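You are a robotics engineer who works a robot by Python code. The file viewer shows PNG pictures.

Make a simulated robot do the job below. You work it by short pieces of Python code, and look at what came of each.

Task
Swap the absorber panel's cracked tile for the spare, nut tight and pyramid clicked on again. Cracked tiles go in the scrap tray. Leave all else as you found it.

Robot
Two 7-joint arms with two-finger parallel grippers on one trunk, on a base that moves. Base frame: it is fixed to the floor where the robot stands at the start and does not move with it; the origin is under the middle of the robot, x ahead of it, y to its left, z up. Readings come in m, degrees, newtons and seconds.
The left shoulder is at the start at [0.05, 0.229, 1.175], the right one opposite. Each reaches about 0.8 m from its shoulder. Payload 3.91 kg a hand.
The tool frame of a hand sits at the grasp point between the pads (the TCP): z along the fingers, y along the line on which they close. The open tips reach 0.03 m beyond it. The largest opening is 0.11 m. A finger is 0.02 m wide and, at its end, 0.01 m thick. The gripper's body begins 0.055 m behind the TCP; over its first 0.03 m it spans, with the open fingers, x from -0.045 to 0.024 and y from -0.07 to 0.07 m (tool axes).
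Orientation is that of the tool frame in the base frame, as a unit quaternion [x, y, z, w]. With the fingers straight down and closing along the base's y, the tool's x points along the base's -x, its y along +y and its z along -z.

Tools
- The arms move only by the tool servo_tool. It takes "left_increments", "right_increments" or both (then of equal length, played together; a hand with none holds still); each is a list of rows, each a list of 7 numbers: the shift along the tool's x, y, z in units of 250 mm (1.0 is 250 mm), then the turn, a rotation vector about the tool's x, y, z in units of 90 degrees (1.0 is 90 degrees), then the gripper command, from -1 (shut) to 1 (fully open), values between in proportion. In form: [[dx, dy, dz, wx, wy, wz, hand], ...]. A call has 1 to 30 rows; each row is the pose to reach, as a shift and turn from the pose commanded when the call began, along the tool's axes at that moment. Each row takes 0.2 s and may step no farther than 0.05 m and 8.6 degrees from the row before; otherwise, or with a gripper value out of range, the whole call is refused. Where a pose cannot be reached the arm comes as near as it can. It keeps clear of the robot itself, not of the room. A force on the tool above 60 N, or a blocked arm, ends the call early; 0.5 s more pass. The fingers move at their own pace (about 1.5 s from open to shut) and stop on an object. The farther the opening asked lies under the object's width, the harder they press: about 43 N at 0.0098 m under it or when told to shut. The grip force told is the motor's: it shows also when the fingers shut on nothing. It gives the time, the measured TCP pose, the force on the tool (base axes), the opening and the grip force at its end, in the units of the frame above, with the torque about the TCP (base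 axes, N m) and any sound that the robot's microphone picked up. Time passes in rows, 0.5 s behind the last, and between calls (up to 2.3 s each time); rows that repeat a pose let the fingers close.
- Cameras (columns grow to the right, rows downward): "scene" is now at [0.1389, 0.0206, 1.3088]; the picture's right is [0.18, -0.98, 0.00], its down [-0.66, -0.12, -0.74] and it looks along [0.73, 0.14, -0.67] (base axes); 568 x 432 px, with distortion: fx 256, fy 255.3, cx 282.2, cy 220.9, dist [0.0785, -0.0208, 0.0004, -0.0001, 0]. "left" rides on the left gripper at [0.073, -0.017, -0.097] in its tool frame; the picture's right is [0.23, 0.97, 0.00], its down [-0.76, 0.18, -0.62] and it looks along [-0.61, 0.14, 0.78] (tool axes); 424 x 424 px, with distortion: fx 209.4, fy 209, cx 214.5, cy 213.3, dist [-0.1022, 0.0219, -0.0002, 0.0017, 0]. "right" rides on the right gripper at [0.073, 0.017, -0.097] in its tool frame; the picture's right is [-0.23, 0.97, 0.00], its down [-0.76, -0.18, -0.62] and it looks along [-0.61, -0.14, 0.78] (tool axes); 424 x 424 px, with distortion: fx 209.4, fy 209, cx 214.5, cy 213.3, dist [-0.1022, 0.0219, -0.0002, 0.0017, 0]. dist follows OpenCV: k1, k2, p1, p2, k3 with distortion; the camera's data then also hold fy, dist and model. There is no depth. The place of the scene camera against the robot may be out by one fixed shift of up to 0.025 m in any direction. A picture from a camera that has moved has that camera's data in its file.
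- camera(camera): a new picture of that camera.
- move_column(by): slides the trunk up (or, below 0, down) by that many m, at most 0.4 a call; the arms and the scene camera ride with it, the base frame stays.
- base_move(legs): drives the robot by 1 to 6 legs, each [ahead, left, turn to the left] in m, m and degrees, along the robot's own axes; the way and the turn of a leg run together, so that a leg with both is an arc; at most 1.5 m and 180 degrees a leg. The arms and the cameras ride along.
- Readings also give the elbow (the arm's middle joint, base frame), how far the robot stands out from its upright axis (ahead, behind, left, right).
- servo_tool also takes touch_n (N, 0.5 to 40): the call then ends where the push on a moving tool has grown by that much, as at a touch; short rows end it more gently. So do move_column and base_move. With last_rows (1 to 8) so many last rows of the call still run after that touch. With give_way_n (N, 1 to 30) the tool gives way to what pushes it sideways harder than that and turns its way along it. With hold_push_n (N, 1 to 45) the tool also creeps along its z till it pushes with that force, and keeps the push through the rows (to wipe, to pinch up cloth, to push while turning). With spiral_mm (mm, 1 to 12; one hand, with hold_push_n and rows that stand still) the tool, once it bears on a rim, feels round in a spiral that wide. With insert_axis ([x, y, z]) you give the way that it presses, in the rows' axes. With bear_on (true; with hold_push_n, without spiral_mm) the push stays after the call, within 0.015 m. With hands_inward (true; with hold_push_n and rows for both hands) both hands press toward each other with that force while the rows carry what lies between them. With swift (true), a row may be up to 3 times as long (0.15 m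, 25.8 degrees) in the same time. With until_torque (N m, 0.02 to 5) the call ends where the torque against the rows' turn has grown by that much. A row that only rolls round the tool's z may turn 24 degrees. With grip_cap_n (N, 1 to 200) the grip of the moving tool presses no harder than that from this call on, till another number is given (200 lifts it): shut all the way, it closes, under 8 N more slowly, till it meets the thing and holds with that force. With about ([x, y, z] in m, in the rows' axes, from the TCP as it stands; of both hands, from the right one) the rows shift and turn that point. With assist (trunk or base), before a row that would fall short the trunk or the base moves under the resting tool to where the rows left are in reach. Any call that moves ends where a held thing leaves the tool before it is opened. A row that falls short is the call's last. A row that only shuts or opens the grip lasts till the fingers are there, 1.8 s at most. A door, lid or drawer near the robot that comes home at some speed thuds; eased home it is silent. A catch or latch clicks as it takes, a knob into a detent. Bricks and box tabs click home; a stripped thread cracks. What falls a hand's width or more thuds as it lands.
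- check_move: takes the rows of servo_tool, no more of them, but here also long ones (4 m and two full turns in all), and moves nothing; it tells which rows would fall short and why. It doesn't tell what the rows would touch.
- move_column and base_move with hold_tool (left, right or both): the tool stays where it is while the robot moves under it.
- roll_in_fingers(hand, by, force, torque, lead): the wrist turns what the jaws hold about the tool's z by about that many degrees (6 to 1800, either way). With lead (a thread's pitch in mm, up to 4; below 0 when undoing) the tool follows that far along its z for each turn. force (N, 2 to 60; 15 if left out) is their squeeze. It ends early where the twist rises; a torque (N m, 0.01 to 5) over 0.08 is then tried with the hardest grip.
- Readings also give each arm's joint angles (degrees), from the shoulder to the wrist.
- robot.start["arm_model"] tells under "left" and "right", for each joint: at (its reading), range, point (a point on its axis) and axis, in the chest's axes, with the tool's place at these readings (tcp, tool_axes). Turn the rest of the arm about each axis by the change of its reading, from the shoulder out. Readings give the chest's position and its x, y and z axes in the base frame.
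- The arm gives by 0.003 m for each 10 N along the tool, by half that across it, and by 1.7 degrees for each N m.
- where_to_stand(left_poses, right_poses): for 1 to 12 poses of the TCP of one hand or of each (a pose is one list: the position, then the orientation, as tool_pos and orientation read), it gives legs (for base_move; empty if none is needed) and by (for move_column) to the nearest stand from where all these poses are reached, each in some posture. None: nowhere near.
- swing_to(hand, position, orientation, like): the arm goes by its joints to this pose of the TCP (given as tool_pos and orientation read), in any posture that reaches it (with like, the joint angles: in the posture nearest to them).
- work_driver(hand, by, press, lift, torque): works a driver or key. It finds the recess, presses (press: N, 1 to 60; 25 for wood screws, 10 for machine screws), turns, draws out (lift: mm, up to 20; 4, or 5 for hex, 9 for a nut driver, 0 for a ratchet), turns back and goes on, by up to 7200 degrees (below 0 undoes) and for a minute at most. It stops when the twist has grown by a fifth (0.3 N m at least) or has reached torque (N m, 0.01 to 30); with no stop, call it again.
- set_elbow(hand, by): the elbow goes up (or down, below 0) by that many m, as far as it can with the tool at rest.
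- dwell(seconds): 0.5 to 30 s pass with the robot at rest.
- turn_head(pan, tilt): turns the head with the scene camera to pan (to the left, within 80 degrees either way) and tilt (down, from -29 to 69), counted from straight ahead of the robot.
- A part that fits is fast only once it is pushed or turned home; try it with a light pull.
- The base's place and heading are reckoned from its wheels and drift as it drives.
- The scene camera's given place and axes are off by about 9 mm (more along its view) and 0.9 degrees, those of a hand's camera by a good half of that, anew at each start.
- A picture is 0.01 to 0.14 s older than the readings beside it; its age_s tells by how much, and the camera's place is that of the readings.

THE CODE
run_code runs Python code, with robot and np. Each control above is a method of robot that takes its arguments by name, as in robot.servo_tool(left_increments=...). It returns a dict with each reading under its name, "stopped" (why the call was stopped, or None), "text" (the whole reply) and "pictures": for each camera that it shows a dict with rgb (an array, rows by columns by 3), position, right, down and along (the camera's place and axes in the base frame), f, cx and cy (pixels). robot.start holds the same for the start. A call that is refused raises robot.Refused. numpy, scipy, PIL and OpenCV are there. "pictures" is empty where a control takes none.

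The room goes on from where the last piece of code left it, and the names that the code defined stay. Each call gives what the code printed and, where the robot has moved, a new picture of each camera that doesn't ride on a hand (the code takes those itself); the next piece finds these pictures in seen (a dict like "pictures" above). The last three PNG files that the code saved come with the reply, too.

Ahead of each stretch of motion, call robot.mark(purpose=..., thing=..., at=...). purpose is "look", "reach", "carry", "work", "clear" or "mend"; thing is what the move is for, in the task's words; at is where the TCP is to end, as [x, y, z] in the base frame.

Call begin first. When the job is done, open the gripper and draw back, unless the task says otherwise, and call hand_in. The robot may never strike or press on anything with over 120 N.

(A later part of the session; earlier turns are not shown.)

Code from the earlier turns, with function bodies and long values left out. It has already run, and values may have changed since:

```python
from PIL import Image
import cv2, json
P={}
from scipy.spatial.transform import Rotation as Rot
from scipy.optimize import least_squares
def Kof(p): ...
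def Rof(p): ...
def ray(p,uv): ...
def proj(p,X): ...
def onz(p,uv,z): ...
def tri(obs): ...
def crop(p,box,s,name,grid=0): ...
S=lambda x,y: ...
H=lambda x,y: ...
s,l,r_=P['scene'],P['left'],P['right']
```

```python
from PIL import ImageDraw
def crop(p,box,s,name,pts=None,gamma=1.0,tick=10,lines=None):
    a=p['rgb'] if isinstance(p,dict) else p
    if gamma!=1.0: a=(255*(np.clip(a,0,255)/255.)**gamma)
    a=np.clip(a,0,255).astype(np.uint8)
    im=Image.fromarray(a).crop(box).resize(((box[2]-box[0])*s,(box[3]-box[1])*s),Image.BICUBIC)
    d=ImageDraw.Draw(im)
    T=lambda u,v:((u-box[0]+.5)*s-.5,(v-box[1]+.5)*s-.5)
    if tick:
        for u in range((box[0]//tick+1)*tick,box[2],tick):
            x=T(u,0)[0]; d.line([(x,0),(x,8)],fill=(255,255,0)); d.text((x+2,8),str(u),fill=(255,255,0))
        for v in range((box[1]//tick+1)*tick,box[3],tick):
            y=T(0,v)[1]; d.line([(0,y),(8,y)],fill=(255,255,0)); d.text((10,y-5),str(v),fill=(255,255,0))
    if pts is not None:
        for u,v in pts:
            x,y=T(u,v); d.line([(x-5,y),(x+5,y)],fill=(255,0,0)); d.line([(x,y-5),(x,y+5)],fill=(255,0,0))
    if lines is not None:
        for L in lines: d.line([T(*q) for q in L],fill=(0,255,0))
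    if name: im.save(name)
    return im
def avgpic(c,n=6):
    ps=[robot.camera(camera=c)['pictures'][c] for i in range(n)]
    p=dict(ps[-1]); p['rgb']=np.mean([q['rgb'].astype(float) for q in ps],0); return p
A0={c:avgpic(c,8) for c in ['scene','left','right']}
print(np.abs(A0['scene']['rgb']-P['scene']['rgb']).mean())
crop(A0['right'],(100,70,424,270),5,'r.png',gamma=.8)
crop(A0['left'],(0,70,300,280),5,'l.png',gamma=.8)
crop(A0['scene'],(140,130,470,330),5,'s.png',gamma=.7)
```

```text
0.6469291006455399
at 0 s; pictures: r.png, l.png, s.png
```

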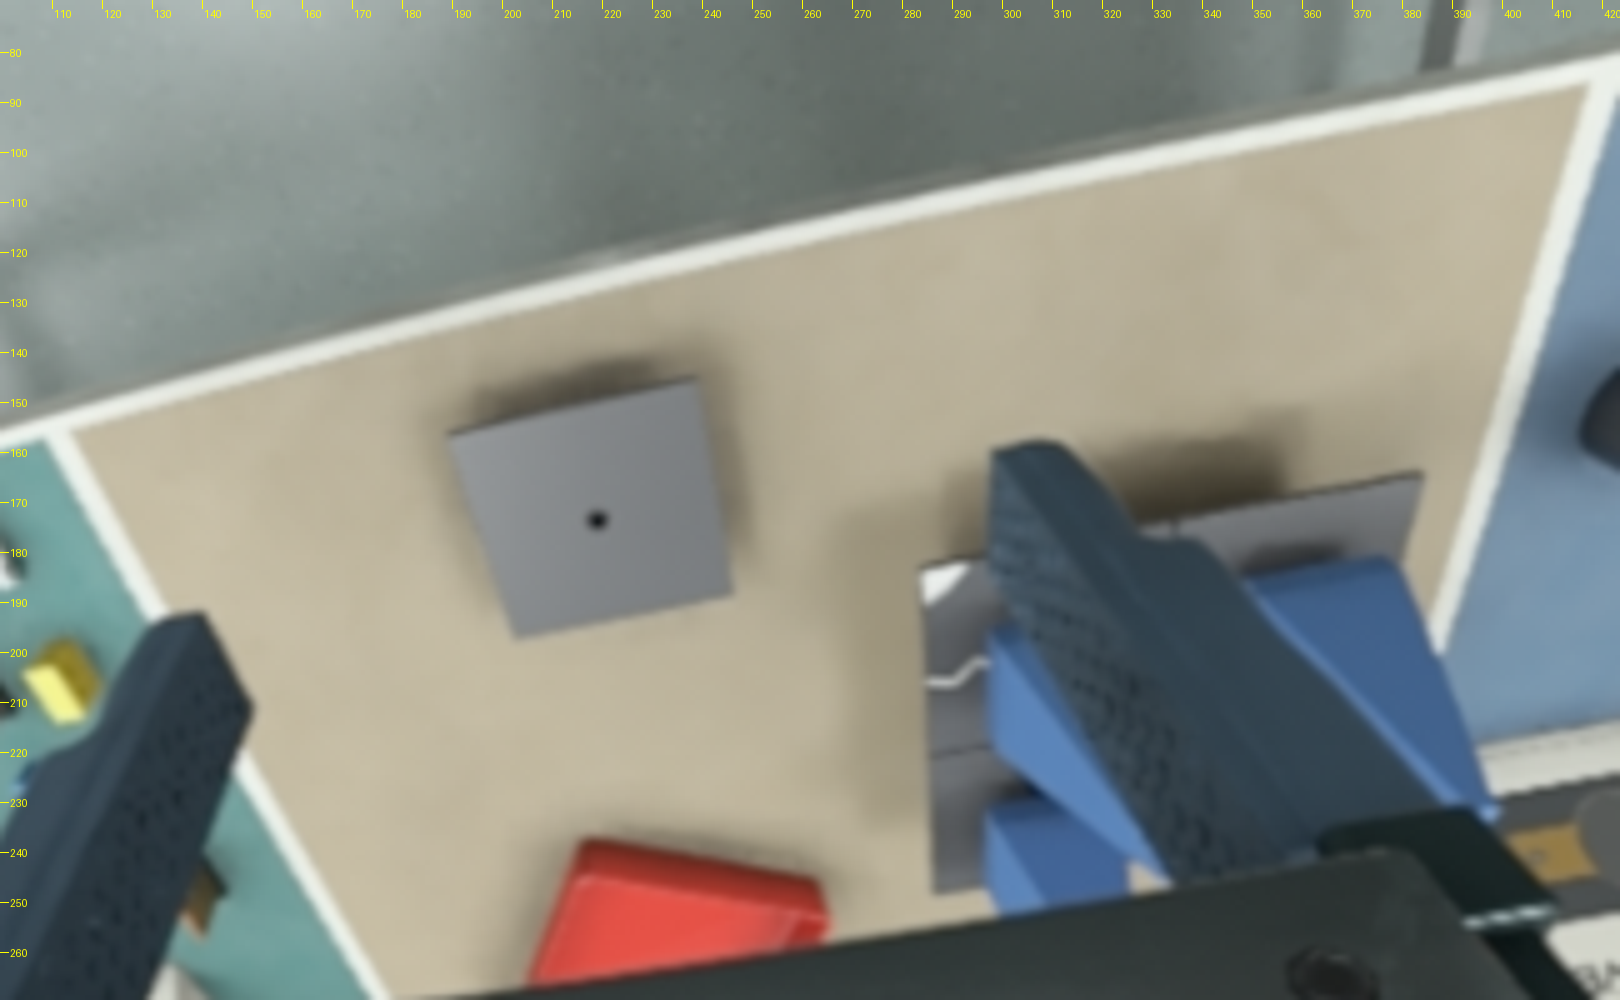

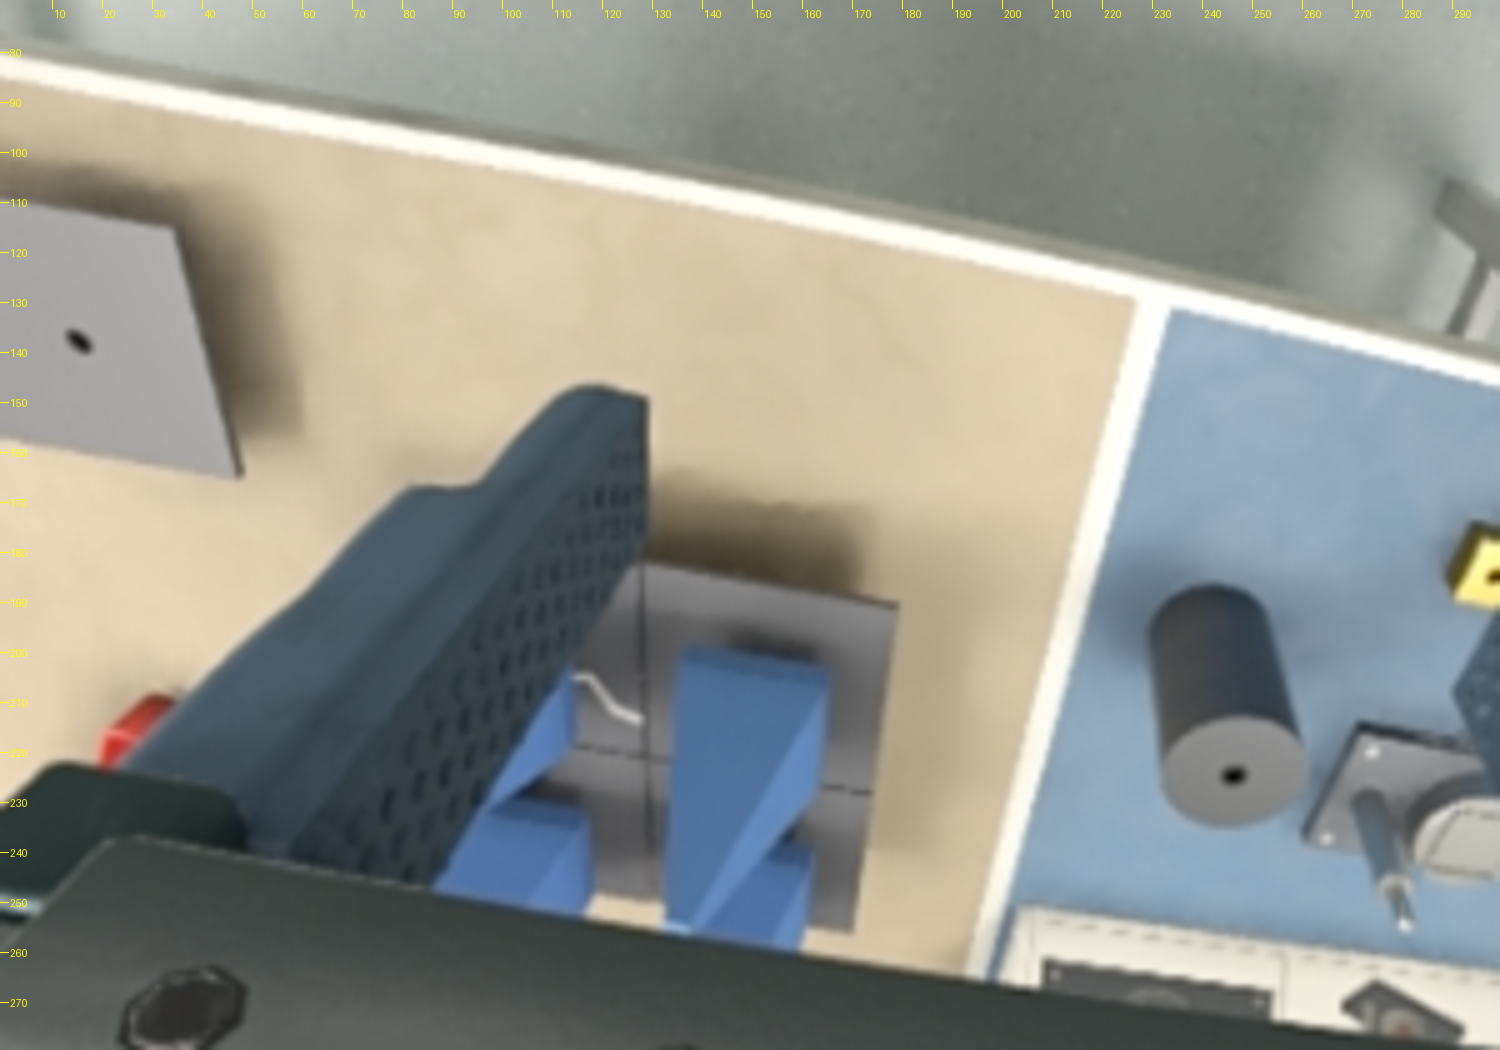

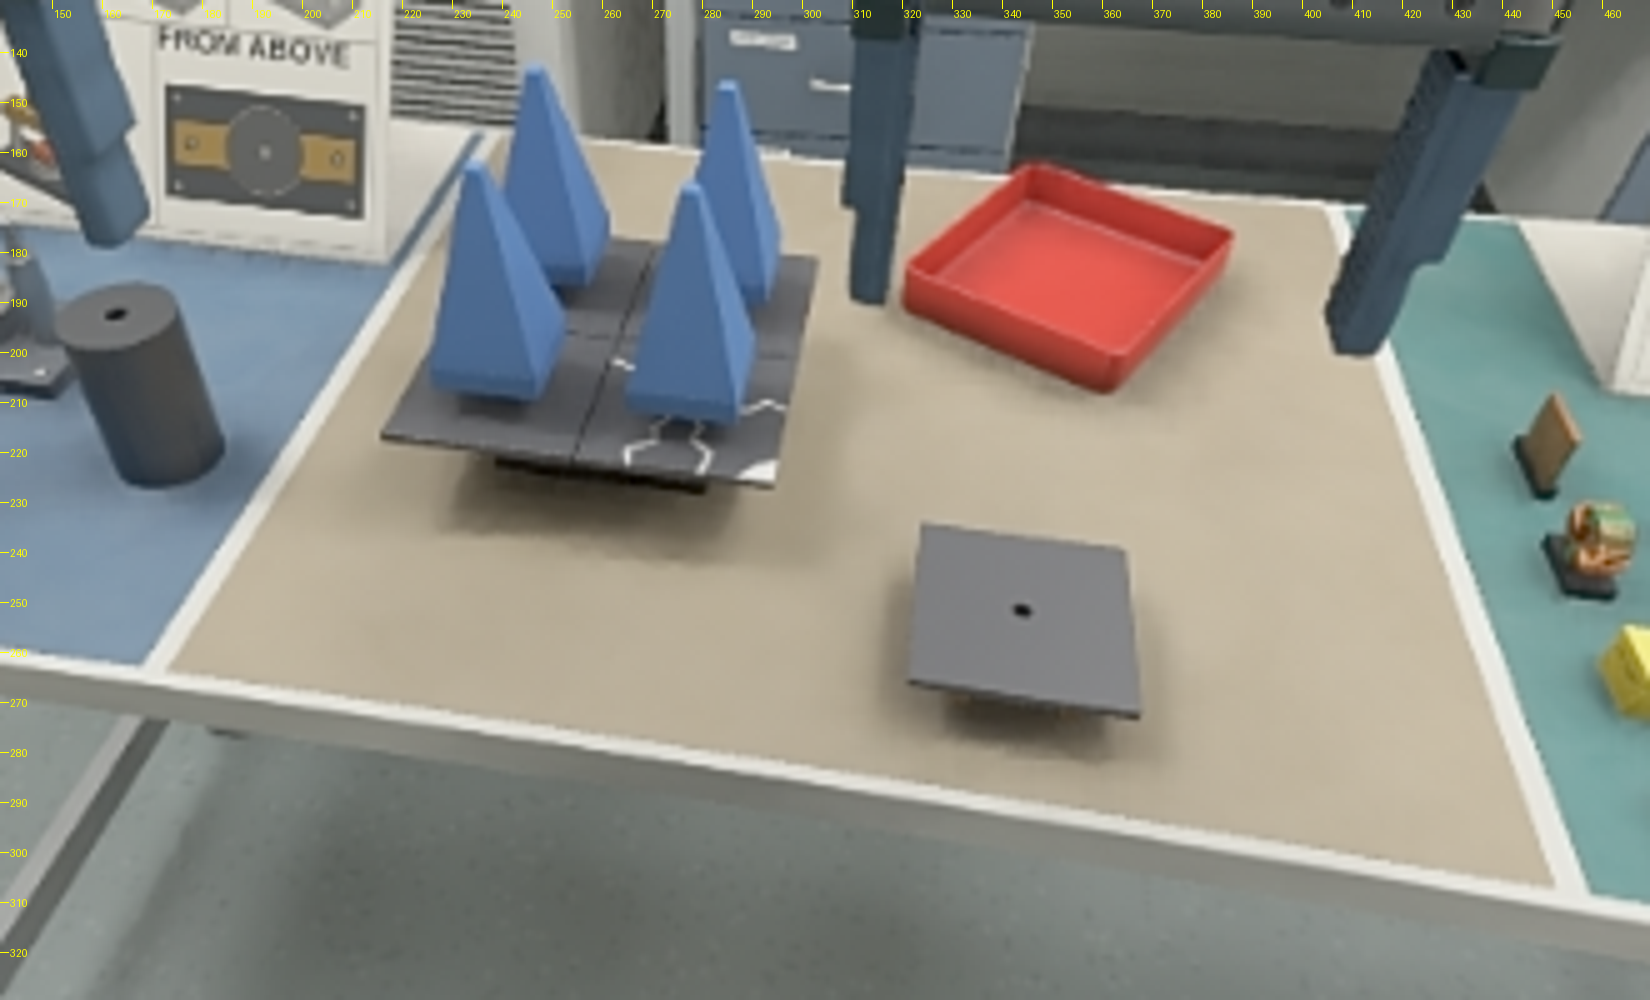

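```python
def C(box0,s): return lambda x,y:(box0[0]+(x+.5)/s-.5,box0[1]+(y+.5)/s-.5)
cr,cl,cs=C((100,70),5),C((0,70),5),C((140,130),5); c3=C((0,0),3); c12=C((205,135),12); c14=C((305,225),14)
st0=robot.start
def pose(st,h): return np.array(st[h+'_tool_pos'],float),Rot.from_quat(st[h+'_orientation']).as_matrix()
def rz(a): return Rot.from_euler('z',a,degrees=True).as_matrix()
for c in A0: A0[c]['cam']=c
PAR={} # name: [value, prior, sigma]
def par(n,v,sig=None):
    v=np.atleast_1d(np.array(v,float)); PAR[n]=[v.copy(),v.copy(),np.ones_like(v)*(1e3 if sig is None else np.array(sig))]
par('scene',np.zeros(6),[.013]*3+[.01]*3); par('left',np.zeros(6),[.003]*3+[.006]*3); par('right',np.zeros(6),[.003]*3+[.006]*3)
par('zt',.83); par('T',.1); par('spare',[.53,-.05,.87,0]); par('panel',[.67,.17,.88,0]); par('gap',.001,.0005)
par('scr',[.024,.035,.06,-.065],[.002,.02,.02,.02]); par('tip',[.008,.03],[.002,.0007]); par('pyr',[.025,.015,.03,.13])
def V(): return {k:v[0] for k,v in PAR.items()}
def corr(p,v=None):
    v=v or V(); e=v[p['cam']]; R=Rof(p); q=dict(p)
    q['position']=np.array(p['position'])+R@e[:3]; R2=R@Rot.from_rotvec(e[3:]).as_matrix()
    q['right'],q['down'],q['along']=R2.T; return q
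OBS=[]
def ob(p,uv,f,sig=.5,name=''): OBS.append((p,np.array(uv,float),f,sig,name))
def f_sp(a,b,dz=0): return lambda v: v['spare'][:3]+rz(v['spare'][3])@np.array([a*v['T'][0]/2,b*v['T'][0]/2,dz])
def f_pn(a,b,dz=0): return lambda v: v['panel'][:3]+rz(v['panel'][3])@np.array([a*(v['T'][0]+v['gap'][0]/2),b*(v['T'][0]+v['gap'][0]/2),dz])
def f_py(i,j,a,b,k): return lambda v: v['panel'][:3]+rz(v['panel'][3])@np.array([i*(v['T'][0]+v['gap'][0])/2+a*v['pyr'][0],j*(v['T'][0]+v['gap'][0])/2+b*v['pyr'][0],v['pyr'][k]])
def f_tab(n,x0):
    if n not in PAR: par(n,x0)
    return lambda v: np.r_[v[n],v['zt']]
def f_free(n,x0):
    if n not in PAR: par(n,x0)
    return lambda v: v[n]
def f_tool(st,h,g):
    t,R=pose(st,h); return lambda v: t+R@g(v)
scr=lambda k:(lambda v: np.array([v['scr'][0],[-v['scr'][2],-v['scr'][1],v['scr'][1],v['scr'][2]][k],v['scr'][3]]))
tip=lambda a,b,w=.11:(lambda v: np.array([a*v['tip'][0],b*w/2,v['tip'][1]]))
s,l,r_=A0['scene'],A0['left'],A0['right']
for p,uv,f,n in [(s,c14(552,381),f_sp(0,0),'hole'),(l,cl(79,341),f_sp(0,0),'hole'),(r_,cr(597.5,520),f_sp(0,0),'hole'),
 (s,c14(231,569),f_sp(-1,1),'sNL'),(s,c14(272,133),f_sp(1,1),'sFL'),(s,c14(842,207),f_sp(1,-1),'sFR'),(s,c14(884,667),f_sp(-1,-1),'sNR'),
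 (r_,cr(697,378),f_sp(-1,1),'sNL'),(r_,cr(734,594),f_sp(1,1),'sFL'),(r_,cr(514,639),f_sp(1,-1),'sFR'),(r_,cr(447,436),f_sp(-1,-1),'sNR'),
 (l,cl(174,229),f_sp(-1,1),'sNL'),(l,cl(237,479),f_sp(1,1),'sFL'),
 (s,c12(132,981),f_pn(-1,1),'pNL'),(s,c12(1080,1096),f_pn(-1,-1),'pNR'),(s,c12(1187,561),f_pn(1,-1),'pFR'),(s,c12(597,1040),f_pn(-1,0),'pNM'),(s,c12(708,752),f_pn(0,0),'pC'),(s,c12(790,527),f_pn(1,0),'pFM'),
 (r_,cr(919,570),f_pn(-1,-1),'pNR'),(r_,cr(1424,475),f_pn(-1,1),'pNL'),(r_,cr(933,895),f_pn(1,-1),'pFR'),(r_,cr(928,758),f_pn(0,-1),'pMR'),
 (l,cl(899,607),f_pn(-1,1),'pNL'),(l,cl(853,934),f_pn(1,1),'pFL'),(l,cl(641,564),f_pn(-1,0),'pNM'),(l,cl(647,757),f_pn(0,0),'pC'),(l,cl(873,793),f_pn(0,1),'pML'),
 (s,cs(165,669),f_tab('tA',[.45,.33]),'tA'),(l,cl(1137,298),f_tab('tA',0),'tA'),(r_,cr(1591,80),f_tab('tA',0),'tA'),
 (s,cs(142,666),f_tab('tB',[.45,.34]),'tB'),(l,cl(1171,306),f_tab('tB',0),'tB'),
 (s,cs(1557,889),f_tab('tC',[.45,-.25]),'tC'),(r_,cr(69,430),f_tab('tC',0),'tC'),
 (s,cs(1591,894),f_tab('tD',[.45,-.26]),'tD'),(r_,cr(46,437),f_tab('tD',0),'tD'),
 (s,cs(116,314),f_free('cyl',[.57,.39,.93]),'cyl'),(l,cl(1234,775),f_free('cyl',0),'cyl'),
 (s,c3(297,677),f_free('yb',[.5,.55,.85]),'yb'),(l,H(804,475),f_free('yb',0),'yb'),
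 (s,c3(1639,881),f_free('wh',[.5,-.4,.85]),'wh'),(r_,H(154,501),f_free('wh',0),'wh'),
 (s,c12(360,334),f_py(-1,1,0,0,3),'tipNL'),(s,c12(878,390),f_py(-1,-1,0,0,3),'tipNR'),(s,c12(503,104),f_py(1,1,0,0,3),'tipFL'),(s,c12(967,144),f_py(1,-1,0,0,3),'tipFR'),
 (s,c12(724,920),f_py(-1,-1,-1,1,1),'b'),(s,c12(987,962),f_py(-1,-1,-1,-1,1),'b'),(s,c12(510,905),f_py(-1,1,-1,-1,1),'b'),(s,c12(258,872),f_py(-1,1,-1,1,1),'b'),
 (s,c12(722,875),f_py(-1,-1,-1,1,2),'c'),(s,c12(987,910),f_py(-1,-1,-1,-1,2),'c'),(s,c12(505,857),f_py(-1,1,-1,-1,2),'c'),(s,c12(252,826),f_py(-1,1,-1,1,2),'c'),(s,c12(580,690),f_py(-1,1,1,-1,2),'c'),(s,c12(1034,742),f_py(-1,-1,1,-1,2),'c'),
 (l,cl(682,644),f_py(-1,1,-1,-1,1),'b'),(l,cl(828,666),f_py(-1,1,-1,1,1),'b'),(l,cl(679,665),f_py(-1,1,-1,-1,2),'c'),(l,cl(830,687),f_py(-1,1,-1,1,2),'c')]:
    ob(p,uv,f,.7 if n in 'bc' else .4,n)
for k,uv in enumerate([(91,681),(336,722),(852,778),(1004,788)]): ob(l,H(*uv),f_tool(st0,'left',scr(k)),1.5,'scr')
for k,uv in enumerate([(195,756),(326,745),(731,696),(917,665)]): ob(r_,H(*uv),f_tool(st0,'right',scr(k)),1.5,'scr')
for k,uv in enumerate([(1296,391),(1227,388),(1066,378),(1003,376)]): ob(s,c3(*uv),f_tool(st0,'right',scr(k)),.7,'scr')
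for k,uv in enumerate([(346,344),(291,333)]): ob(s,c3(*uv),f_tool(st0,'left',scr(k)),1.5,'scr')
ob(r_,cr(204,612),f_tool(st0,'right',tip(1,-1)),1.5,'tip');ob(r_,cr(255,710),f_tool(st0,'right',tip(-1,-1)),1.5,'tip')
ob(r_,cr(992,450),f_tool(st0,'right',tip(1,1)),1.5,'tip');ob(r_,cr(989,570),f_tool(st0,'right',tip(-1,1)),2,'tip')
ob(l,cl(649,398),f_tool(st0,'left',tip(1,-1)),1.5,'tip');ob(l,cl(648,540),f_tool(st0,'left',tip(-1,-1)),2.5,'tip')
ob(l,H(756,470),f_tool(st0,'left',tip(1,1)),1.5,'tip');ob(l,H(726,521),f_tool(st0,'left',tip(-1,1)),1.5,'tip')
def fproj(p,X):
    c=(X-p['position'])@Rof(p); x,y=c[0]/c[2],c[1]/c[2]; k1,k2,p1,p2,_=p['dist']; r2=x*x+y*y; g=1+k1*r2+k2*r2*r2
    return np.array([p['f']*(x*g+2*p1*x*y+p2*(r2+2*x*x))+p['cx'],p['fy']*(y*g+p1*(r2+2*y*y)+2*p2*x*y)+p['cy']])
EXTRA=[]
def solve(show=True,thr=2):
    names=list(PAR); sizes=[len(PAR[n][0]) for n in names]; idx=np.cumsum([0]+sizes)
    un=lambda x:{n:x[idx[i]:idx[i+1]] for i,n in enumerate(names)}
    def res(x):
        v=un(x); cache={}; out=[]
        for p,uv,f,sig,n in OBS:
            if id(p) not in cache: cache[id(p)]=corr(p,v)
            out.append((fproj(cache[id(p)],f(v))-uv)/sig)
        for n in names: out.append((v[n]-PAR[n][1])/PAR[n][2])
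        for e in EXTRA: out.append(np.atleast_1d(e(v)))
        return np.concatenate(out)
    o=least_squares(res,np.concatenate([PAR[n][0] for n in names]),x_scale='jac',loss='soft_l1',f_scale=2)
    sd=un(np.sqrt(np.diag(np.linalg.inv(o.jac.T@o.jac)))); v=un(o.x)
    for n in names:
        PAR[n][0]=v[n].copy()
        if show is True or (show and n in show): print(n,v[n],'+-',sd[n])
    for i,(p,uv,f,sig,n) in enumerate(OBS):
        e=o.fun[2*i:2*i+2]
        if np.linalg.norm(e)>thr: print('  res',i,p['cam'],n,np.round(e*sig,1))
    print('cost',o.cost,len(OBS))
solve()
```

```text
scene [ 0.0028  0.0126 -0.0102 -0.0047  0.0033 -0.0045] +- [0.0012 0.0014 0.0013 0.0031 0.0027 0.0021]
left [-0.0029  0.0001  0.013  -0.0045  0.0049 -0.0003] +- [0.0004 0.0007 0.0011 0.0032 0.003  0.0023]
right [-0.002  -0.0021 -0.0033 -0.0031  0.0034 -0.0034] +- [0.0004 0.0007 0.0011 0.003  0.0026 0.0023]
zt [0.8177] +- [0.0025]
T [0.1001] +- [0.0005]
spare [ 0.5408 -0.0565  0.8469  0.4583] +- [0.0017 0.0009 0.0024 0.288 ]
panel [0.6785 0.1703 0.8717 0.7529] +- [0.0019 0.001  0.0022 0.2102]
gap [0.0015] +- [0.0005]
scr [ 0.0222  0.0254  0.0462 -0.0623] +- [0.0007 0.0003 0.0004 0.0011]
tip [0.0092 0.0298] +- [0.0004 0.0007]
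pyr [0.0283 0.0166 0.0296 0.1313] +- [0.0004 0.0011 0.001  0.0009]
tA [0.4539 0.3365] +- [0.0014 0.0014]
tB [0.454 0.349] +- [0.0015 0.0014]
tC [ 0.4604 -0.2716] +- [0.0018 0.0021]
tD [ 0.4608 -0.2837] +- [0.0018 0.0022]
cyl [0.5947 0.4092 0.9138] +- [0.0034 0.0024 0.0037]
yb [0.5248 0.5711 0.8341] +- [0.0034 0.005  0.0054]
wh [ 0.5324 -0.4657  0.821 ] +- [0.0032 0.0048 0.0044]
  res 18 scene pFM [ 0.5 -0.6]
cost 28.895421047112745 83
at 0 s; pictures: none, as the robot has not moved
```

```python
for c in ['left','right']: PAR[c][2][:3]=[.003,.003,.008]
solve(show=['zt','T','spare','panel','pyr','left','right','scene'])
v=V(); sc=corr(s); zt=v['zt'][0]
print('stud',f_py(-1,-1,0,0,1)(v))
# tray
for n,uv in [('near bottom',S(1030,533)),('left bottom',S(783,432))]: print(n,onz(sc,uv,zt))
for h in [.025,.03,.035]:
    Q=np.array([onz(sc,S(*uv),zt+h) for uv in [(1040,492),(781,379),(940,251),(1188,337)]]); print(h,Q[:,:2].tolist(),np.linalg.norm(Q-np.roll(Q,1,0),axis=1))
print('tray rim near',tri([(sc,S(1037,488)),(corr(r_),cr(583,876))]),tri([(sc,S(787,379)),(corr(r_),cr(826,917))]))
print('table edge',[onz(sc,cs(*uv),zt) for uv in [(200,688),(800,776),(1400,878)]])
print('panel base near',[onz(sc,c12(*uv),zt) for uv in [(410,1062),(915,1128)]])
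print('battens',[onz(sc,c14(*uv),zt) for uv in [(360,625),(400,630),(660,670),(710,676)]])
def boxlines(p,t,R,lo,hi):
    L=[]
    import itertools
    for ax in range(3):
        o=[a for a in range(3) if a!=ax]
        for i,j in itertools.product([0,1],[0,1]):
            q=np.zeros((6,3)); q[:,ax]=np.linspace(lo[ax],hi[ax],6); q[:,o[0]]=[lo,hi][i][o[0]]; q[:,o[1]]=[lo,hi][j][o[1]]
            L.append([tuple(x) for x in proj(p,t+q@R.T)])
    return L
t,R=pose(st0,'right')
crop(s,(290,0,490,210),6,'s.png',gamma=.55,lines=boxlines(sc,t,R,[-.045,-.058,-.085],[.024,.058,-.055])+boxlines(sc,t,R,[-.01,-.065,-.03],[.01,-.055,.03])+boxlines(sc,t,R,[-.01,.055,-.03],[.01,.065,.03]))
t,R=pose(st0,'left')
crop(s,(0,0,200,190),6,'s2.png',gamma=.55,lines=boxlines(sc,t,R,[-.045,-.058,-.085],[.024,.058,-.055])+boxlines(sc,t,R,[-.01,-.065,-.03],[.01,-.055,.03]))
RD=Rot.from_quat([0,1,0,0]).as_matrix()
def ry(a): return Rot.from_euler('y',a,degrees=True).as_matrix()
def ori(tilt=0,yaw=0,roll=0): return rz(yaw)@ry(-tilt)@RD@rz(roll)
def PQ(p,R): return [float(x) for x in p]+[float(x) for x in Rot.from_matrix(R).as_quat()]
print(ori(90,0,90),ori(90,0,-90))
LP=[PQ([.61,.119,.915],ori(45)),PQ([.49,.27,.847],ori(45)),PQ([.628,.119,.905],ori(0,32)),PQ([.628,.119,.96],ori(0,32))]
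for roll in [90,-90]:
    RP=[PQ([.575,.119,.878],ori(85,0,roll)),PQ([.72,-.06,.88],ori(65,-25,roll)),PQ([.481,-.056,.845],ori(90,0,roll))]
    print(robot.where_to_stand(left_poses=LP,right_poses=RP)['text'])
```

```text
scene [ 0.0028  0.0126 -0.01   -0.0047  0.0033 -0.0045] +- [0.0012 0.0014 0.0013 0.0031 0.0027 0.0021]
left [-0.0029  0.0001  0.0132 -0.0045  0.005  -0.0003] +- [0.0004 0.0007 0.0011 0.0032 0.003  0.0023]
right [-0.0019 -0.0022 -0.0031 -0.0031  0.0033 -0.0034] +- [0.0004 0.0007 0.0011 0.003  0.0026 0.0023]
zt [0.8175] +- [0.0025]
T [0.1001] +- [0.0005]
spare [ 0.541  -0.0566  0.8466  0.4555] +- [0.0017 0.0009 0.0024 0.288 ]
panel [0.6787 0.1703 0.8714 0.7514] +- [0.0019 0.001  0.0022 0.2102]
pyr [0.0283 0.0166 0.0296 0.1313] +- [0.0004 0.0011 0.001  0.0009]
  res 18 scene pFM [ 0.5 -0.6]
cost 24.008083073188672 83
stud [0.6285 0.1188 0.888 ]
near bottom [ 0.7497 -0.1093  0.8175]
left bottom [0.8123 0.0173 0.8175]
0.025 [[0.7506472788341103, -0.10881747388121145], [0.825114876855356, 0.022044298260901415], [0.9781971282819806, -0.05975335488949004], [0.9067230523323264, -0.19272388092625026]] [0.1772 0.1506 0.1736 0.151 ]
0.03 [[0.7438874268862259, -0.107483405788881], [0.8175519715522708, 0.0219671621788165], [0.9689833947140332, -0.05894839081586368], [0.8982800901874733, -0.19048497202407993]] [0.1753 0.1489 0.1717 0.1493]
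0.035 [[0.7371275749383416, -0.10614933769655058], [0.8099890662491855, 0.021890026096731588], [0.9597696611460858, -0.05814342674223733], [0.8898371280426204, -0.18824606312190964]] [0.1734 0.1473 0.1698 0.1477]
tray rim near (array([ 0.7552, -0.1095,  0.8414]), [[0.6, 0.0], [0.5, -0.1]]) (array([0.8058, 0.0173, 0.8546]), [[0.4, 0.3], [0.6, 0.2]])
table edge [array([0.4472, 0.3162, 0.8175]), array([0.451 , 0.0346, 0.8175]), array([ 0.4521, -0.2121,  0.8175])]
panel base near [array([0.6183, 0.2291, 0.8175]), array([0.619 , 0.1094, 0.8175])]
battens [array([ 0.5069, -0.03  ,  0.8175]), array([ 0.5071, -0.0365,  0.8175]), array([ 0.5074, -0.0787,  0.8175]), array([ 0.5078, -0.0866,  0.8175])]
[[-0.  0.  1.]
 [ 1.  0.  0.]
 [-0.  1. -0.]] [[-0. -0.  1.]
 [-1.  0.  0.]
 [-0. -1. -0.]]
legs: [[0.075, 0.0, 0.0]]
by: -0.2
legs: [[0.15, 0.15, 0.0], [0.0, 0.0, -15.0]]
by: 0.0
at 0 s; pictures: scene, s.png, s2.png
```

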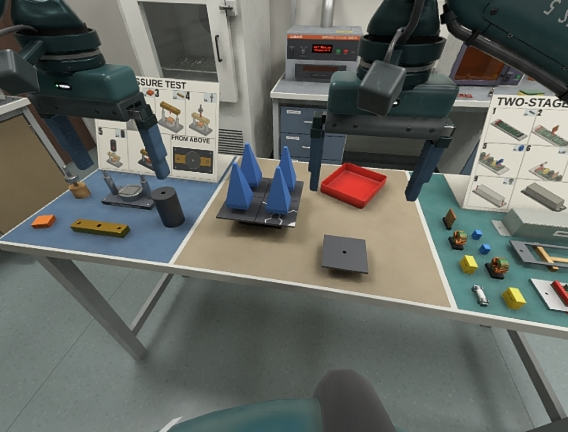

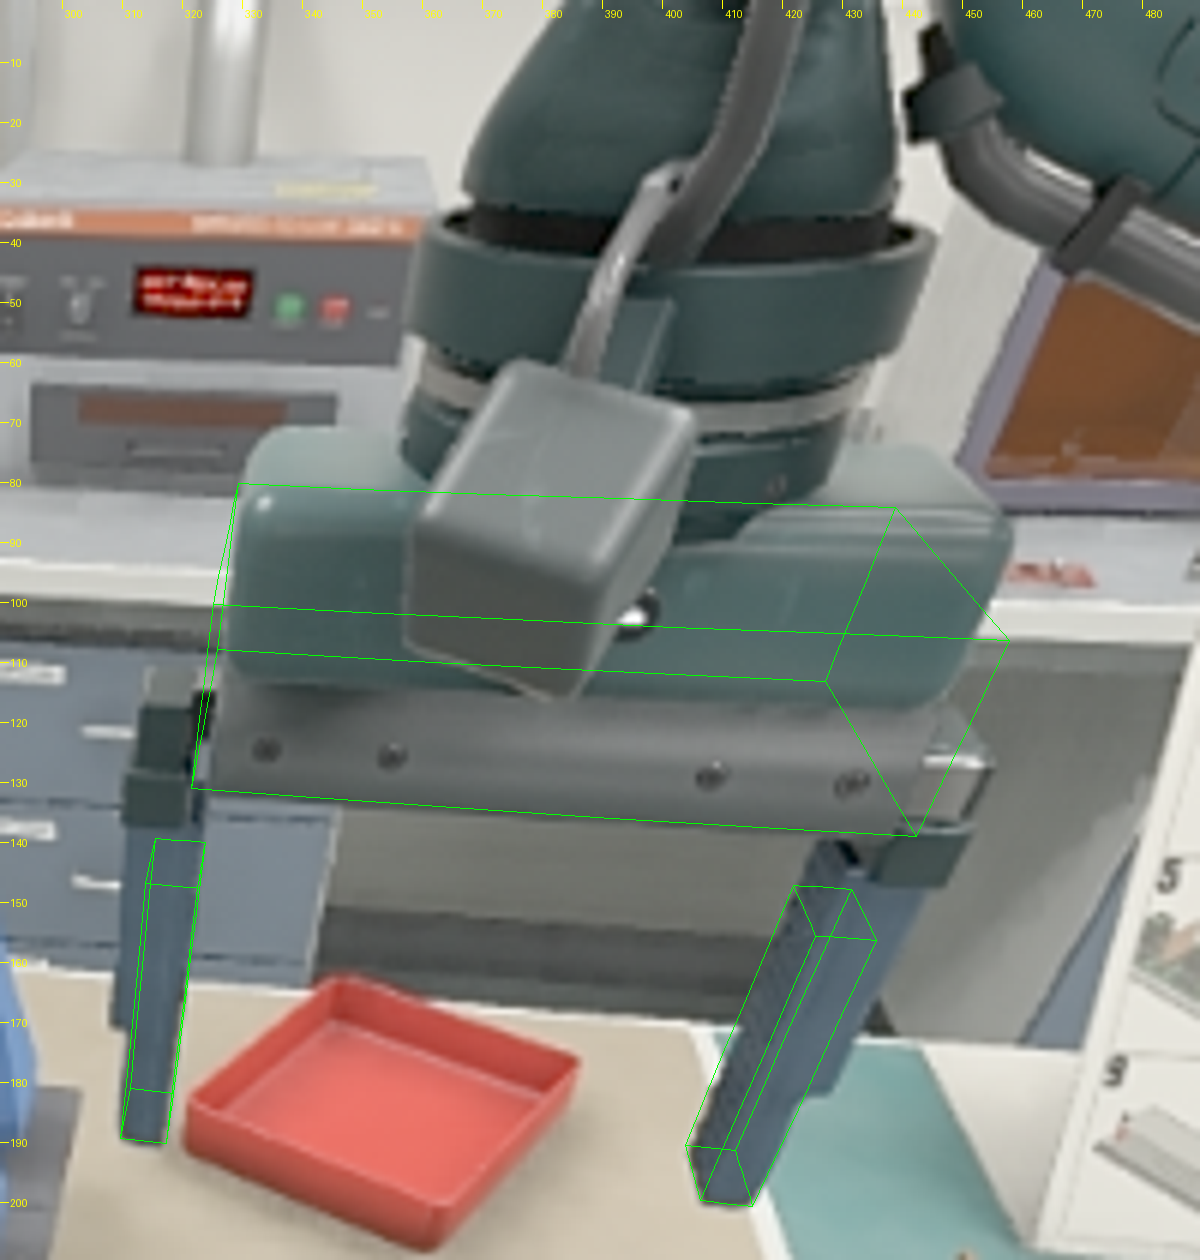

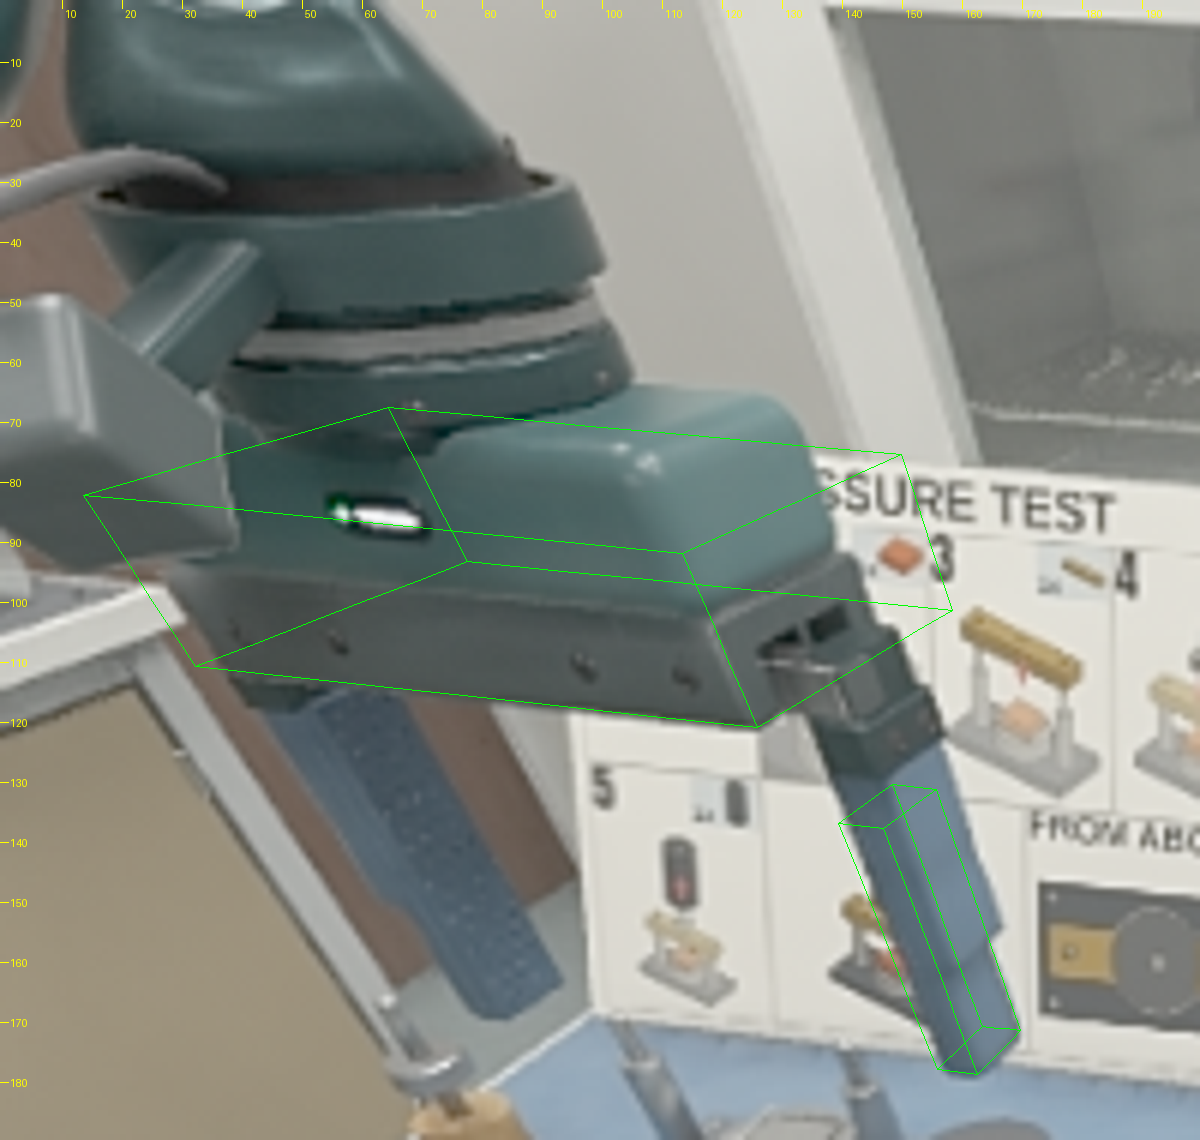

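```python
AM=robot.start['arm_model']
def rod(ax,a):
    K=np.array([[0,-ax[2],ax[1]],[ax[2],0,-ax[0]],[-ax[1],ax[0],0]]); return np.eye(3)+np.sin(a)*K+(1-np.cos(a))*K@K
MD={h:dict(at=np.array(AM[h]['at']),rng=np.array(AM[h]['range']),pt=np.array(AM[h]['point']),ax=np.array([np.array(a)/np.linalg.norm(a) for a in AM[h]['axis']]),tcp=np.array(AM[h]['tcp']),R=np.array(AM[h]['tool_axes']).T) for h in AM}
def fk(h,q):
    m=MD[h]; R=np.eye(3); t=np.zeros(3); pts=[]; axs=[]
    for i in range(7):
        pts.append(R@m['pt'][i]+t); axs.append(R@m['ax'][i])
        Ri=rod(m['ax'][i],np.radians(q[i]-m['at'][i])); t=t+R@(m['pt'][i]-Ri@m['pt'][i]); R=R@Ri
    return R@m['tcp']+t,R@m['R'],np.array(pts),np.array(axs)
def ik(h,p,R,chest,q0,it=40,null=.15):
    m=MD[h]; q=np.array(q0,float); lo,hi=m['rng'].T; mid=(lo+hi)/2; half=(hi-lo)/2
    for k in range(it):
        t,Rc,pts,axs=fk(h,q); e=np.r_[np.array(p)-chest-t,.3*Rot.from_matrix(R@Rc.T).as_rotvec()]
        J=np.vstack([np.cross(axs,t-pts).T,.3*axs.T]); Ji=J.T@np.linalg.inv(J@J.T+1e-4*np.eye(6))
        g=-((q-mid)/half)**7*(null if k<it-6 else 0)
        dq=Ji@e+(np.eye(7)-Ji@J)@g; dq*=min(1,.3/(np.abs(dq).max()+1e-9)); q=np.clip(q+np.degrees(dq),lo,hi)
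    t,Rc,pts,axs=fk(h,q)
    return q,np.linalg.norm(np.r_[np.array(p)-chest-t,.3*Rot.from_matrix(R@Rc.T).as_rotvec()]),pts[3]+chest,np.minimum(q-lo,hi-q).min()
LS=[('pyr',[.61,.119,.915],ori(45)),('pyrup',[.61,.119,.96],ori(45)),('park',[.49,.26,.847],ori(45)),('nutup',[.628,.119,.96],ori(0,32)),('nut',[.628,.119,.905],ori(0,32))]
def RS(roll): return [('pre',[.50,.10,.89],ori(85,0,roll)),('tile',[.575,.119,.878],ori(85,0,roll)),('tray',[.79,-.05,.89],ori(65,-28,roll)),('presp',[.44,-.056,.845],ori(90,0,roll)),('spare',[.481,-.056,.845],ori(90,0,roll))]
for ch in [[.08,0,1.17],[.08,0,1.08],[.08,0,.98],[.08,.08,1.1],[.08,.15,1.1],[.12,.15,1.17]]:
    print('chest',ch)
    for h,L in [('left',LS),('right',RS(90)),('right',RS(-90))]:
        q=MD[h]['at']
        for n,p,R in L:
            q,e,el,mg=ik(h,p,R,np.array(ch),q); print('  ',h,n,np.round(q),round(e,4),el,round(mg))
```

```text
76.  79.] 0.0 [0.3693 0.3995 1.0694] 34
   left pyrup [ 72.  38. -83. 113.  31. -80.  78.] 0.0 [0.3757 0.4026 1.0928] 31
   left park [ 48.  69. -88. 130.   6. -61.  86.] 0.0 [0.227  0.5114 1.0845] 14
   left nutup [ 85.  24. -86.  74.  85. -91.  82.] 0.0 [0.4205 0.3366 1.1474] 24
   left nut [ 82.  23. -92.  73.  85. -84.  82.] 0.0 [0.42   0.3332 1.1307] 31
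   right pre [  82.  -23. -138.   90. -164.  108.   50.] 0.0081 [ 0.4057 -0.0955  1.1185] 0
   right tile [  81.  -23. -140.   74. -164.   93.   47.] 0.0169 [ 0.4042 -0.0959  1.1099] 0
   right tray [  76.  -15. -123.   25. -142.   61.   15.] 0.0 [ 0.4128 -0.1304  1.0875] 8
   right presp [  78.  -18. -147.  111. -164.  115.   74.] 0.1202 [ 0.4122 -0.1239  1.0935] 0
   right spare [  81.  -14. -147.  106. -164.  115.   72.] 0.0823 [ 0.4213 -0.141   1.1075] 0
   right pre [  83.  -23. -138.   90. -163.  108. -130.] 0.0109 [ 0.4059 -0.0955  1.1195] 0
   right tile [  81.  -23. -140.   74. -164.   93. -133.] 0.0171 [ 0.4042 -0.0959  1.1098] 0
   right tray [  77.  -16. -127.   25. -139.   60. -164.] 0.0 [ 0.4128 -0.1282  1.0902] 7
   right presp [  78.  -18. -147.  111. -164.  115. -106.] 0.1202 [ 0.4121 -0.1239  1.0934] 0
   right spare [  81.  -14. -147.  106. -164.  115. -108.] 0.0822 [ 0.4212 -0.1409  1.1074] 0
chest [0.08, 0, 1.08]
   left pyr [ 81.  38. -85. 114.  39. -82.  78.] 0.0 [0.3828 0.4048 1.0395] 30
   left pyrup [ 89.  38. -86. 115.  47. -83.  78.] 0.0 [0.3857 0.4053 1.0757] 29
   left park [ 67.  75. -91. 140.  23. -67.  80.] 0.0 [0.2224 0.5229 1.0406] 4
   left nutup [100.  23. -93.  73.  98. -94.  81.] 0.0 [0.4185 0.3336 1.128 ] 21
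   left nut [ 96.  24. -97.  74.  97. -87.  82.] 0.0 [0.4203 0.336  1.1083] 28
   right pre [ 100.  -23. -130.  102. -152.  108.   51.] 0.0039 [ 0.4071 -0.0937  1.1179] 0
   right tile [  96.  -22. -132.   87. -157.   95.   44.] 0.0 [ 0.4126 -0.1013  1.0976] 1
   right tray [  90.   -8. -120.   44. -138.   69.   14.] 0.0 [ 0.4343 -0.1679  1.0675] 15
   right presp [  99.  -23. -147.  126. -147.  115.   86.] 0.0814 [ 0.4104 -0.0978  1.1061] 0
   right spare [  99.  -17. -147.  122. -158.  115.   76.] 0.0598 [ 0.4219 -0.1264  1.1078] 0
   right pre [ 101.  -23. -130.  102. -151.  108. -129.] 0.0075 [ 0.4068 -0.0938  1.12  ] 0
   right tile [  98.  -23. -133.   87. -155.   95. -134.] 0.0 [ 0.4098 -0.0961  1.1031] 0
   right tray [  92.  -10. -127.   44. -131.   67. -164.] 0.0 [ 0.433  -0.1606  1.0785] 8
   right presp [  99.  -23. -147.  126. -147.  115.  -94.] 0.0813 [ 0.4104 -0.0978  1.106 ] 0
   right spare [  99.  -18. -147.  122. -158.  115. -104.] 0.0602 [ 0.4214 -0.1252  1.1084] 0
chest [0.08, 0, 0.98]
   left pyr [ 97.  38. -85. 113.  55. -85.  75.] 0.0 [0.3852 0.4033 1.0116] 30
   left pyrup [107.  37. -88. 111.  63. -84.  74.] 0.0 [0.3781 0.4006 1.0543] 31
   left park [ 91.  77. -91. 144.  48. -74.  73.] 0.0 [0.2175 0.527  0.9816] 0
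   left nutup [114.  19. -99.  64. 111. -99.  77.] 0.0 [0.405  0.3136 1.0971] 16
   left nut [ 109.   22. -101.   70.  108.  -93.   79.] 0.0 [0.4099 0.325  1.0744] 22
   right pre [ 120.  -20. -120.  110. -139.  103.   49.] 0.0 [ 0.3802 -0.1046  1.1157] 3
   right tile [ 113.  -18. -124.   95. -147.   93.   41.] 0.0 [ 0.4011 -0.1162  1.0814] 5
   right tray [ 100.   -5. -116.   50. -132.   74.    7.] 0.0 [ 0.4334 -0.1821  1.0274] 18
   right presp [ 123.  -23. -141.  139. -137.  115.   86.] 0.0118 [ 0.3734 -0.0962  1.1201] 0
   right spare [ 122.  -18. -144.  135. -146.  111.   79.] 0.0 [ 0.3846 -0.1228  1.1229] 3
   right pre [ 123.  -22. -121.  110. -136.  101. -129.] 0.0 [ 0.371  -0.0973  1.1252] 1
   right tile [ 115.  -20. -126.   95. -145.   91. -137.] 0.0 [ 0.3937 -0.1082  1.0913] 3
   right tray [ 104.   -8. -125.   50. -122.   70. -170.] 0.0 [ 0.4282 -0.1712  1.0449] 2
   right presp [ 123.  -23. -141.  139. -137.  115.  -94.] 0.0119 [ 0.3734 -0.0962  1.12  ] 0
   right spare [ 123.  -18. -144.  135. -145.  111. -101.] 0.0 [ 0.3835 -0.121   1.1236] 3
chest [0.08, 0.08, 1.1]
   left pyr [ 82.  23. -90. 106.  37. -84.  86.] 0.0 [0.4193 0.4142 1.0583] 31
   left pyrup [ 90.  24. -91. 107.  45. -85.  86.] 0.0 [0.422  0.4148 1.0992] 30
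   left park [ 69.  55. -97. 137.  18. -81.  91.] 0.0 [0.3086 0.5531 1.0293] 7
   left nutup [ 96.  11. -91.  65.  95. -93.  86.] 0.0 [0.4362 0.3499 1.1323] 22
   left nut [ 93.  11. -95.  66.  94. -86.  86.] 0.0 [0.4375 0.351  1.1119] 29
   right pre [ 104.  -19. -140.  115. -152.  109.   64.] 0.0 [ 0.4146 -0.0365  1.1536] 4
   right tile [ 100.  -15. -140.  100. -159.   97.   55.] 0.0 [ 0.4248 -0.0576  1.1348] 5
   right tray [  91.    5. -123.   57. -142.   67.   19.] 0.0 [ 0.4405 -0.1575  1.0967] 22
   right presp [  97.  -23. -147.  134. -150.  115.   99.] 0.1842 [ 0.4111 -0.0178  1.1167] 0
   right spare [  97.   -9. -147.  128. -164.  115.   81.] 0.1289 [ 0.4348 -0.0918  1.1182] 0
   right pre [ 104.  -20. -141.  115. -151.  109. -115.] 0.0 [ 0.4122 -0.0321  1.1568] 3
   right tile [ 100.  -16. -141.  100. -158.   97. -124.] 0.0 [ 0.423  -0.053   1.1383] 6
   right tray [  94.    2. -130.   57. -136.   64. -157.] 0.0 [ 0.4404 -0.1464  1.1114] 15
   right presp [  97.  -23. -147.  134. -150.  115.  -81.] 0.1841 [ 0.4111 -0.0178  1.1166] 0
   right spare [  97.   -9. -147.  128. -164.  115.  -99.] 0.1289 [ 0.4348 -0.0916  1.1181] 0
chest [0.08, 0.15, 1.1]
   left pyr [ 84.  11. -93.  97.  39. -85.  90.] 0.0 [0.4368 0.4165 1.0692] 30
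   left pyrup [ 92.  11. -93.  97.  47. -85.  90.] 0.0 [0.4381 0.4169 1.1111] 30
   left park [  75.   38. -103.  133.   22.  -90.  101.] 0.0 [0.3756 0.556  1.0304] 11
   left nutup [ 95.  -1. -89.  53.  94. -94.  87.] 0.0 [0.438  0.3511 1.1289] 21
   left nut [ 91.  -1. -94.  54.  93. -88.  87.] 0.0 [0.4395 0.353  1.1062] 22
   right pre [ 106.  -13. -147.  125. -157.  111.   71.] 0.0063 [ 0.4231 -0.0007  1.1667] 0
   right tile [ 103.   -8. -147.  110. -163.   98.   62.] 0.0008 [ 0.4309 -0.0247  1.1548] 0
   right tray [  93.   15. -124.   65. -146.   64.   20.] 0.0 [ 0.4338 -0.1437  1.1055] 18
   right presp [  97.  -22. -147.  144. -156.  115.  109.] 0.2862 [0.412  0.0497 1.1197] 0
   right spare [ 102.   -9. -147.  138. -164.  115.   96.] 0.2235 [ 0.4314 -0.0189  1.1455] 0
   right pre [ 107.  -14. -147.  125. -156.  110. -108.] 0.0099 [0.4212 0.0041 1.1693] 0
   right tile [ 104.   -8. -147.  110. -163.   98. -117.] 0.0024 [ 0.4305 -0.0232  1.1556] 0
   right tray [  97.   12. -132.   65. -141.   61. -155.] 0.0 [ 0.4355 -0.1301  1.1235] 15
   right presp [  98.  -23. -147.  144. -154.  115.  -68.] 0.2819 [0.4107 0.0522 1.1219] 0
   right spare [ 102.   -9. -147.  138. -164.  115.  -84.] 0.2254 [ 0.431  -0.0174  1.1457] 0
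chest [0.12, 0.15, 1.17]
   left pyr [ 74.  11. -96. 101.  28. -87.  95.] 0.0 [0.4658 0.4176 1.0834] 28
   left pyrup [ 82.  11. -95. 104.  35. -89.  96.] 0.0 [0.4745 0.4183 1.123 ] 26
   left park [  57.   38. -103.  131.    4.  -91.  100.] 0.0 [0.3824 0.5558 1.0282] 13
   left nutup [ 85.   4. -85.  68.  84. -92.  96.] 0.0 [0.4794 0.3803 1.1425] 23
   left nut [ 82.   3. -92.  67.  84. -84.  96.] 0.0 [0.4776 0.3774 1.127 ] 26
   right pre [  90.  -16. -147.  119. -162.  115.   72.] 0.0583 [0.4654 0.0154 1.1514] 0
   right tile [  90.  -12. -147.  105. -164.  106.   65.] 0.0283 [ 0.4716 -0.0061  1.1549] 0
   right tray [  88.   16. -128.   71. -152.   67.   32.] 0.0 [ 0.4722 -0.1472  1.1472] 12
   right presp [  81.  -23. -147.  136. -151.  115.  112.] 0.323 [0.4453 0.0522 1.111 ] 0
   right spare [  85.  -11. -147.  130. -164.  115.   96.] 0.2616 [ 0.4698 -0.0084  1.1293] 0
   right pre [  90.  -16. -147.  119. -161.  115. -107.] 0.0597 [0.4644 0.0189 1.1534] 0
   right tile [  90.  -12. -147.  105. -164.  106. -115.] 0.0283 [ 0.4716 -0.006   1.1549] 0
   right tray [  91.   13. -133.   71. -149.   66. -145.] 0.0 [ 0.475  -0.1371  1.159 ] 14
   right presp [  82.  -23. -147.  135. -150.  115.  -67.] 0.32 [0.4455 0.0522 1.1119] 0
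   right spare [  85.  -11. -147.  130. -164.  115.  -84.] 0.2632 [ 0.4695 -0.0072  1.1295] 0
at 0 s; pictures: none, as the robot has not moved
```

```python
rng=np.random.default_rng(0)
def sols(h,p,R,ch,n=40):
    out=[]
    for k in range(n):
        q0=rng.uniform(*MD[h]['rng'].T)*.8; q,e,el,mg=ik(h,p,R,np.array(ch),q0,it=50,null=.03)
        if e<1e-3 and not any(np.abs(q-o[0]).max()<25 for o in out): out.append((q,el,mg))
    return sorted(out,key=lambda o:-o[2])
for ch in [[.07,0,1.174]]:
  for roll in [90]:
    for n,p,R in RS(roll):
        print(ch,roll,n)
        for q,el,mg in sols('right',p,R,ch)[:7]: print('   ',np.round(q),np.round(el,2),round(mg))
```

```text
[0.07, 0, 1.174] 90 pre
    [  49.   -3. -104.   89.  145.   99.   10.] [ 0.35 -0.19  0.97] 16
    [ -3. -16. -51.  89.  92.  51. -16.] [ 0.12 -0.13  0.88] 7
    [  1. -13. -55.  89. -84. -56. 165.] [ 0.14 -0.14  0.88] 7
    [  53.   -4. -108.   89.  -29. -102. -166.] [ 0.36 -0.19  0.98] 6
[0.07, 0, 1.174] 90 tile
    [ 27. -10. -68.  71. 117.  67.  -3.] [ 0.26 -0.16  0.91] 13
    [  73.  -18. -130.   71.    2.  -92. -142.] [ 0.39 -0.12  1.08] 5
    [  48.   -7.  -96.   71.  -36.  -84. -169.] [ 0.35 -0.17  0.97] 3
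    [  8. -23. -42.  71.  89.  46.  -9.] [ 0.18 -0.1   0.9 ] 0
    [ 15. -17. -52.  71. -79. -55. 172.] [ 0.21 -0.12  0.9 ] 0
[0.07, 0, 1.174] 90 tray
[0.07, 0, 1.174] 90 presp
    [-23.   4. -38. 107.  75.  37.   6.] [ 0.01 -0.24  0.88] 27
    [ 28.  26. -98. 107. 116.  92.  11.] [ 0.25 -0.35  0.92] 23
    [-32. -11. -25. 107.  46.  21.  24.] [-0.02 -0.16  0.91] 12
    [  43.   22. -114.  107.  -53. -104. -162.] [ 0.31 -0.33  0.95] 10
    [ -30.   -7.  -27.  107. -125.  -25. -163.] [-0.02 -0.18  0.9 ] 9
    [-37. -23. -16. 107.  -0.  16.  63.] [-0.03 -0.1   0.93] 0
[0.07, 0, 1.174] 90 spare
    [-21.  -6. -28. 104.  69.  26.   7.] [ 0.02 -0.19  0.88] 17
    [  46.   22. -112.  104.  131.   99.   21.] [ 0.33 -0.33  0.96] 16
    [  47.   22. -113.  104.  -48. -100. -159.] [ 0.33 -0.33  0.97] 13
    [ -25.  -12.  -23.  104. -125.  -19. -163.] [ 0.01 -0.16  0.89] 9
    [-27. -18. -18. 104.  35.  15.  32.] [ 0.01 -0.13  0.9 ] 5
    [  68.    7. -139.  103.  -21. -115. -136.] [ 0.4  -0.25  1.04] 0
    [-28. -23. -14. 104.  10.  13.  54.] [ 0.   -0.1   0.92] 0
at 0 s; pictures: none, as the robot has not moved
```

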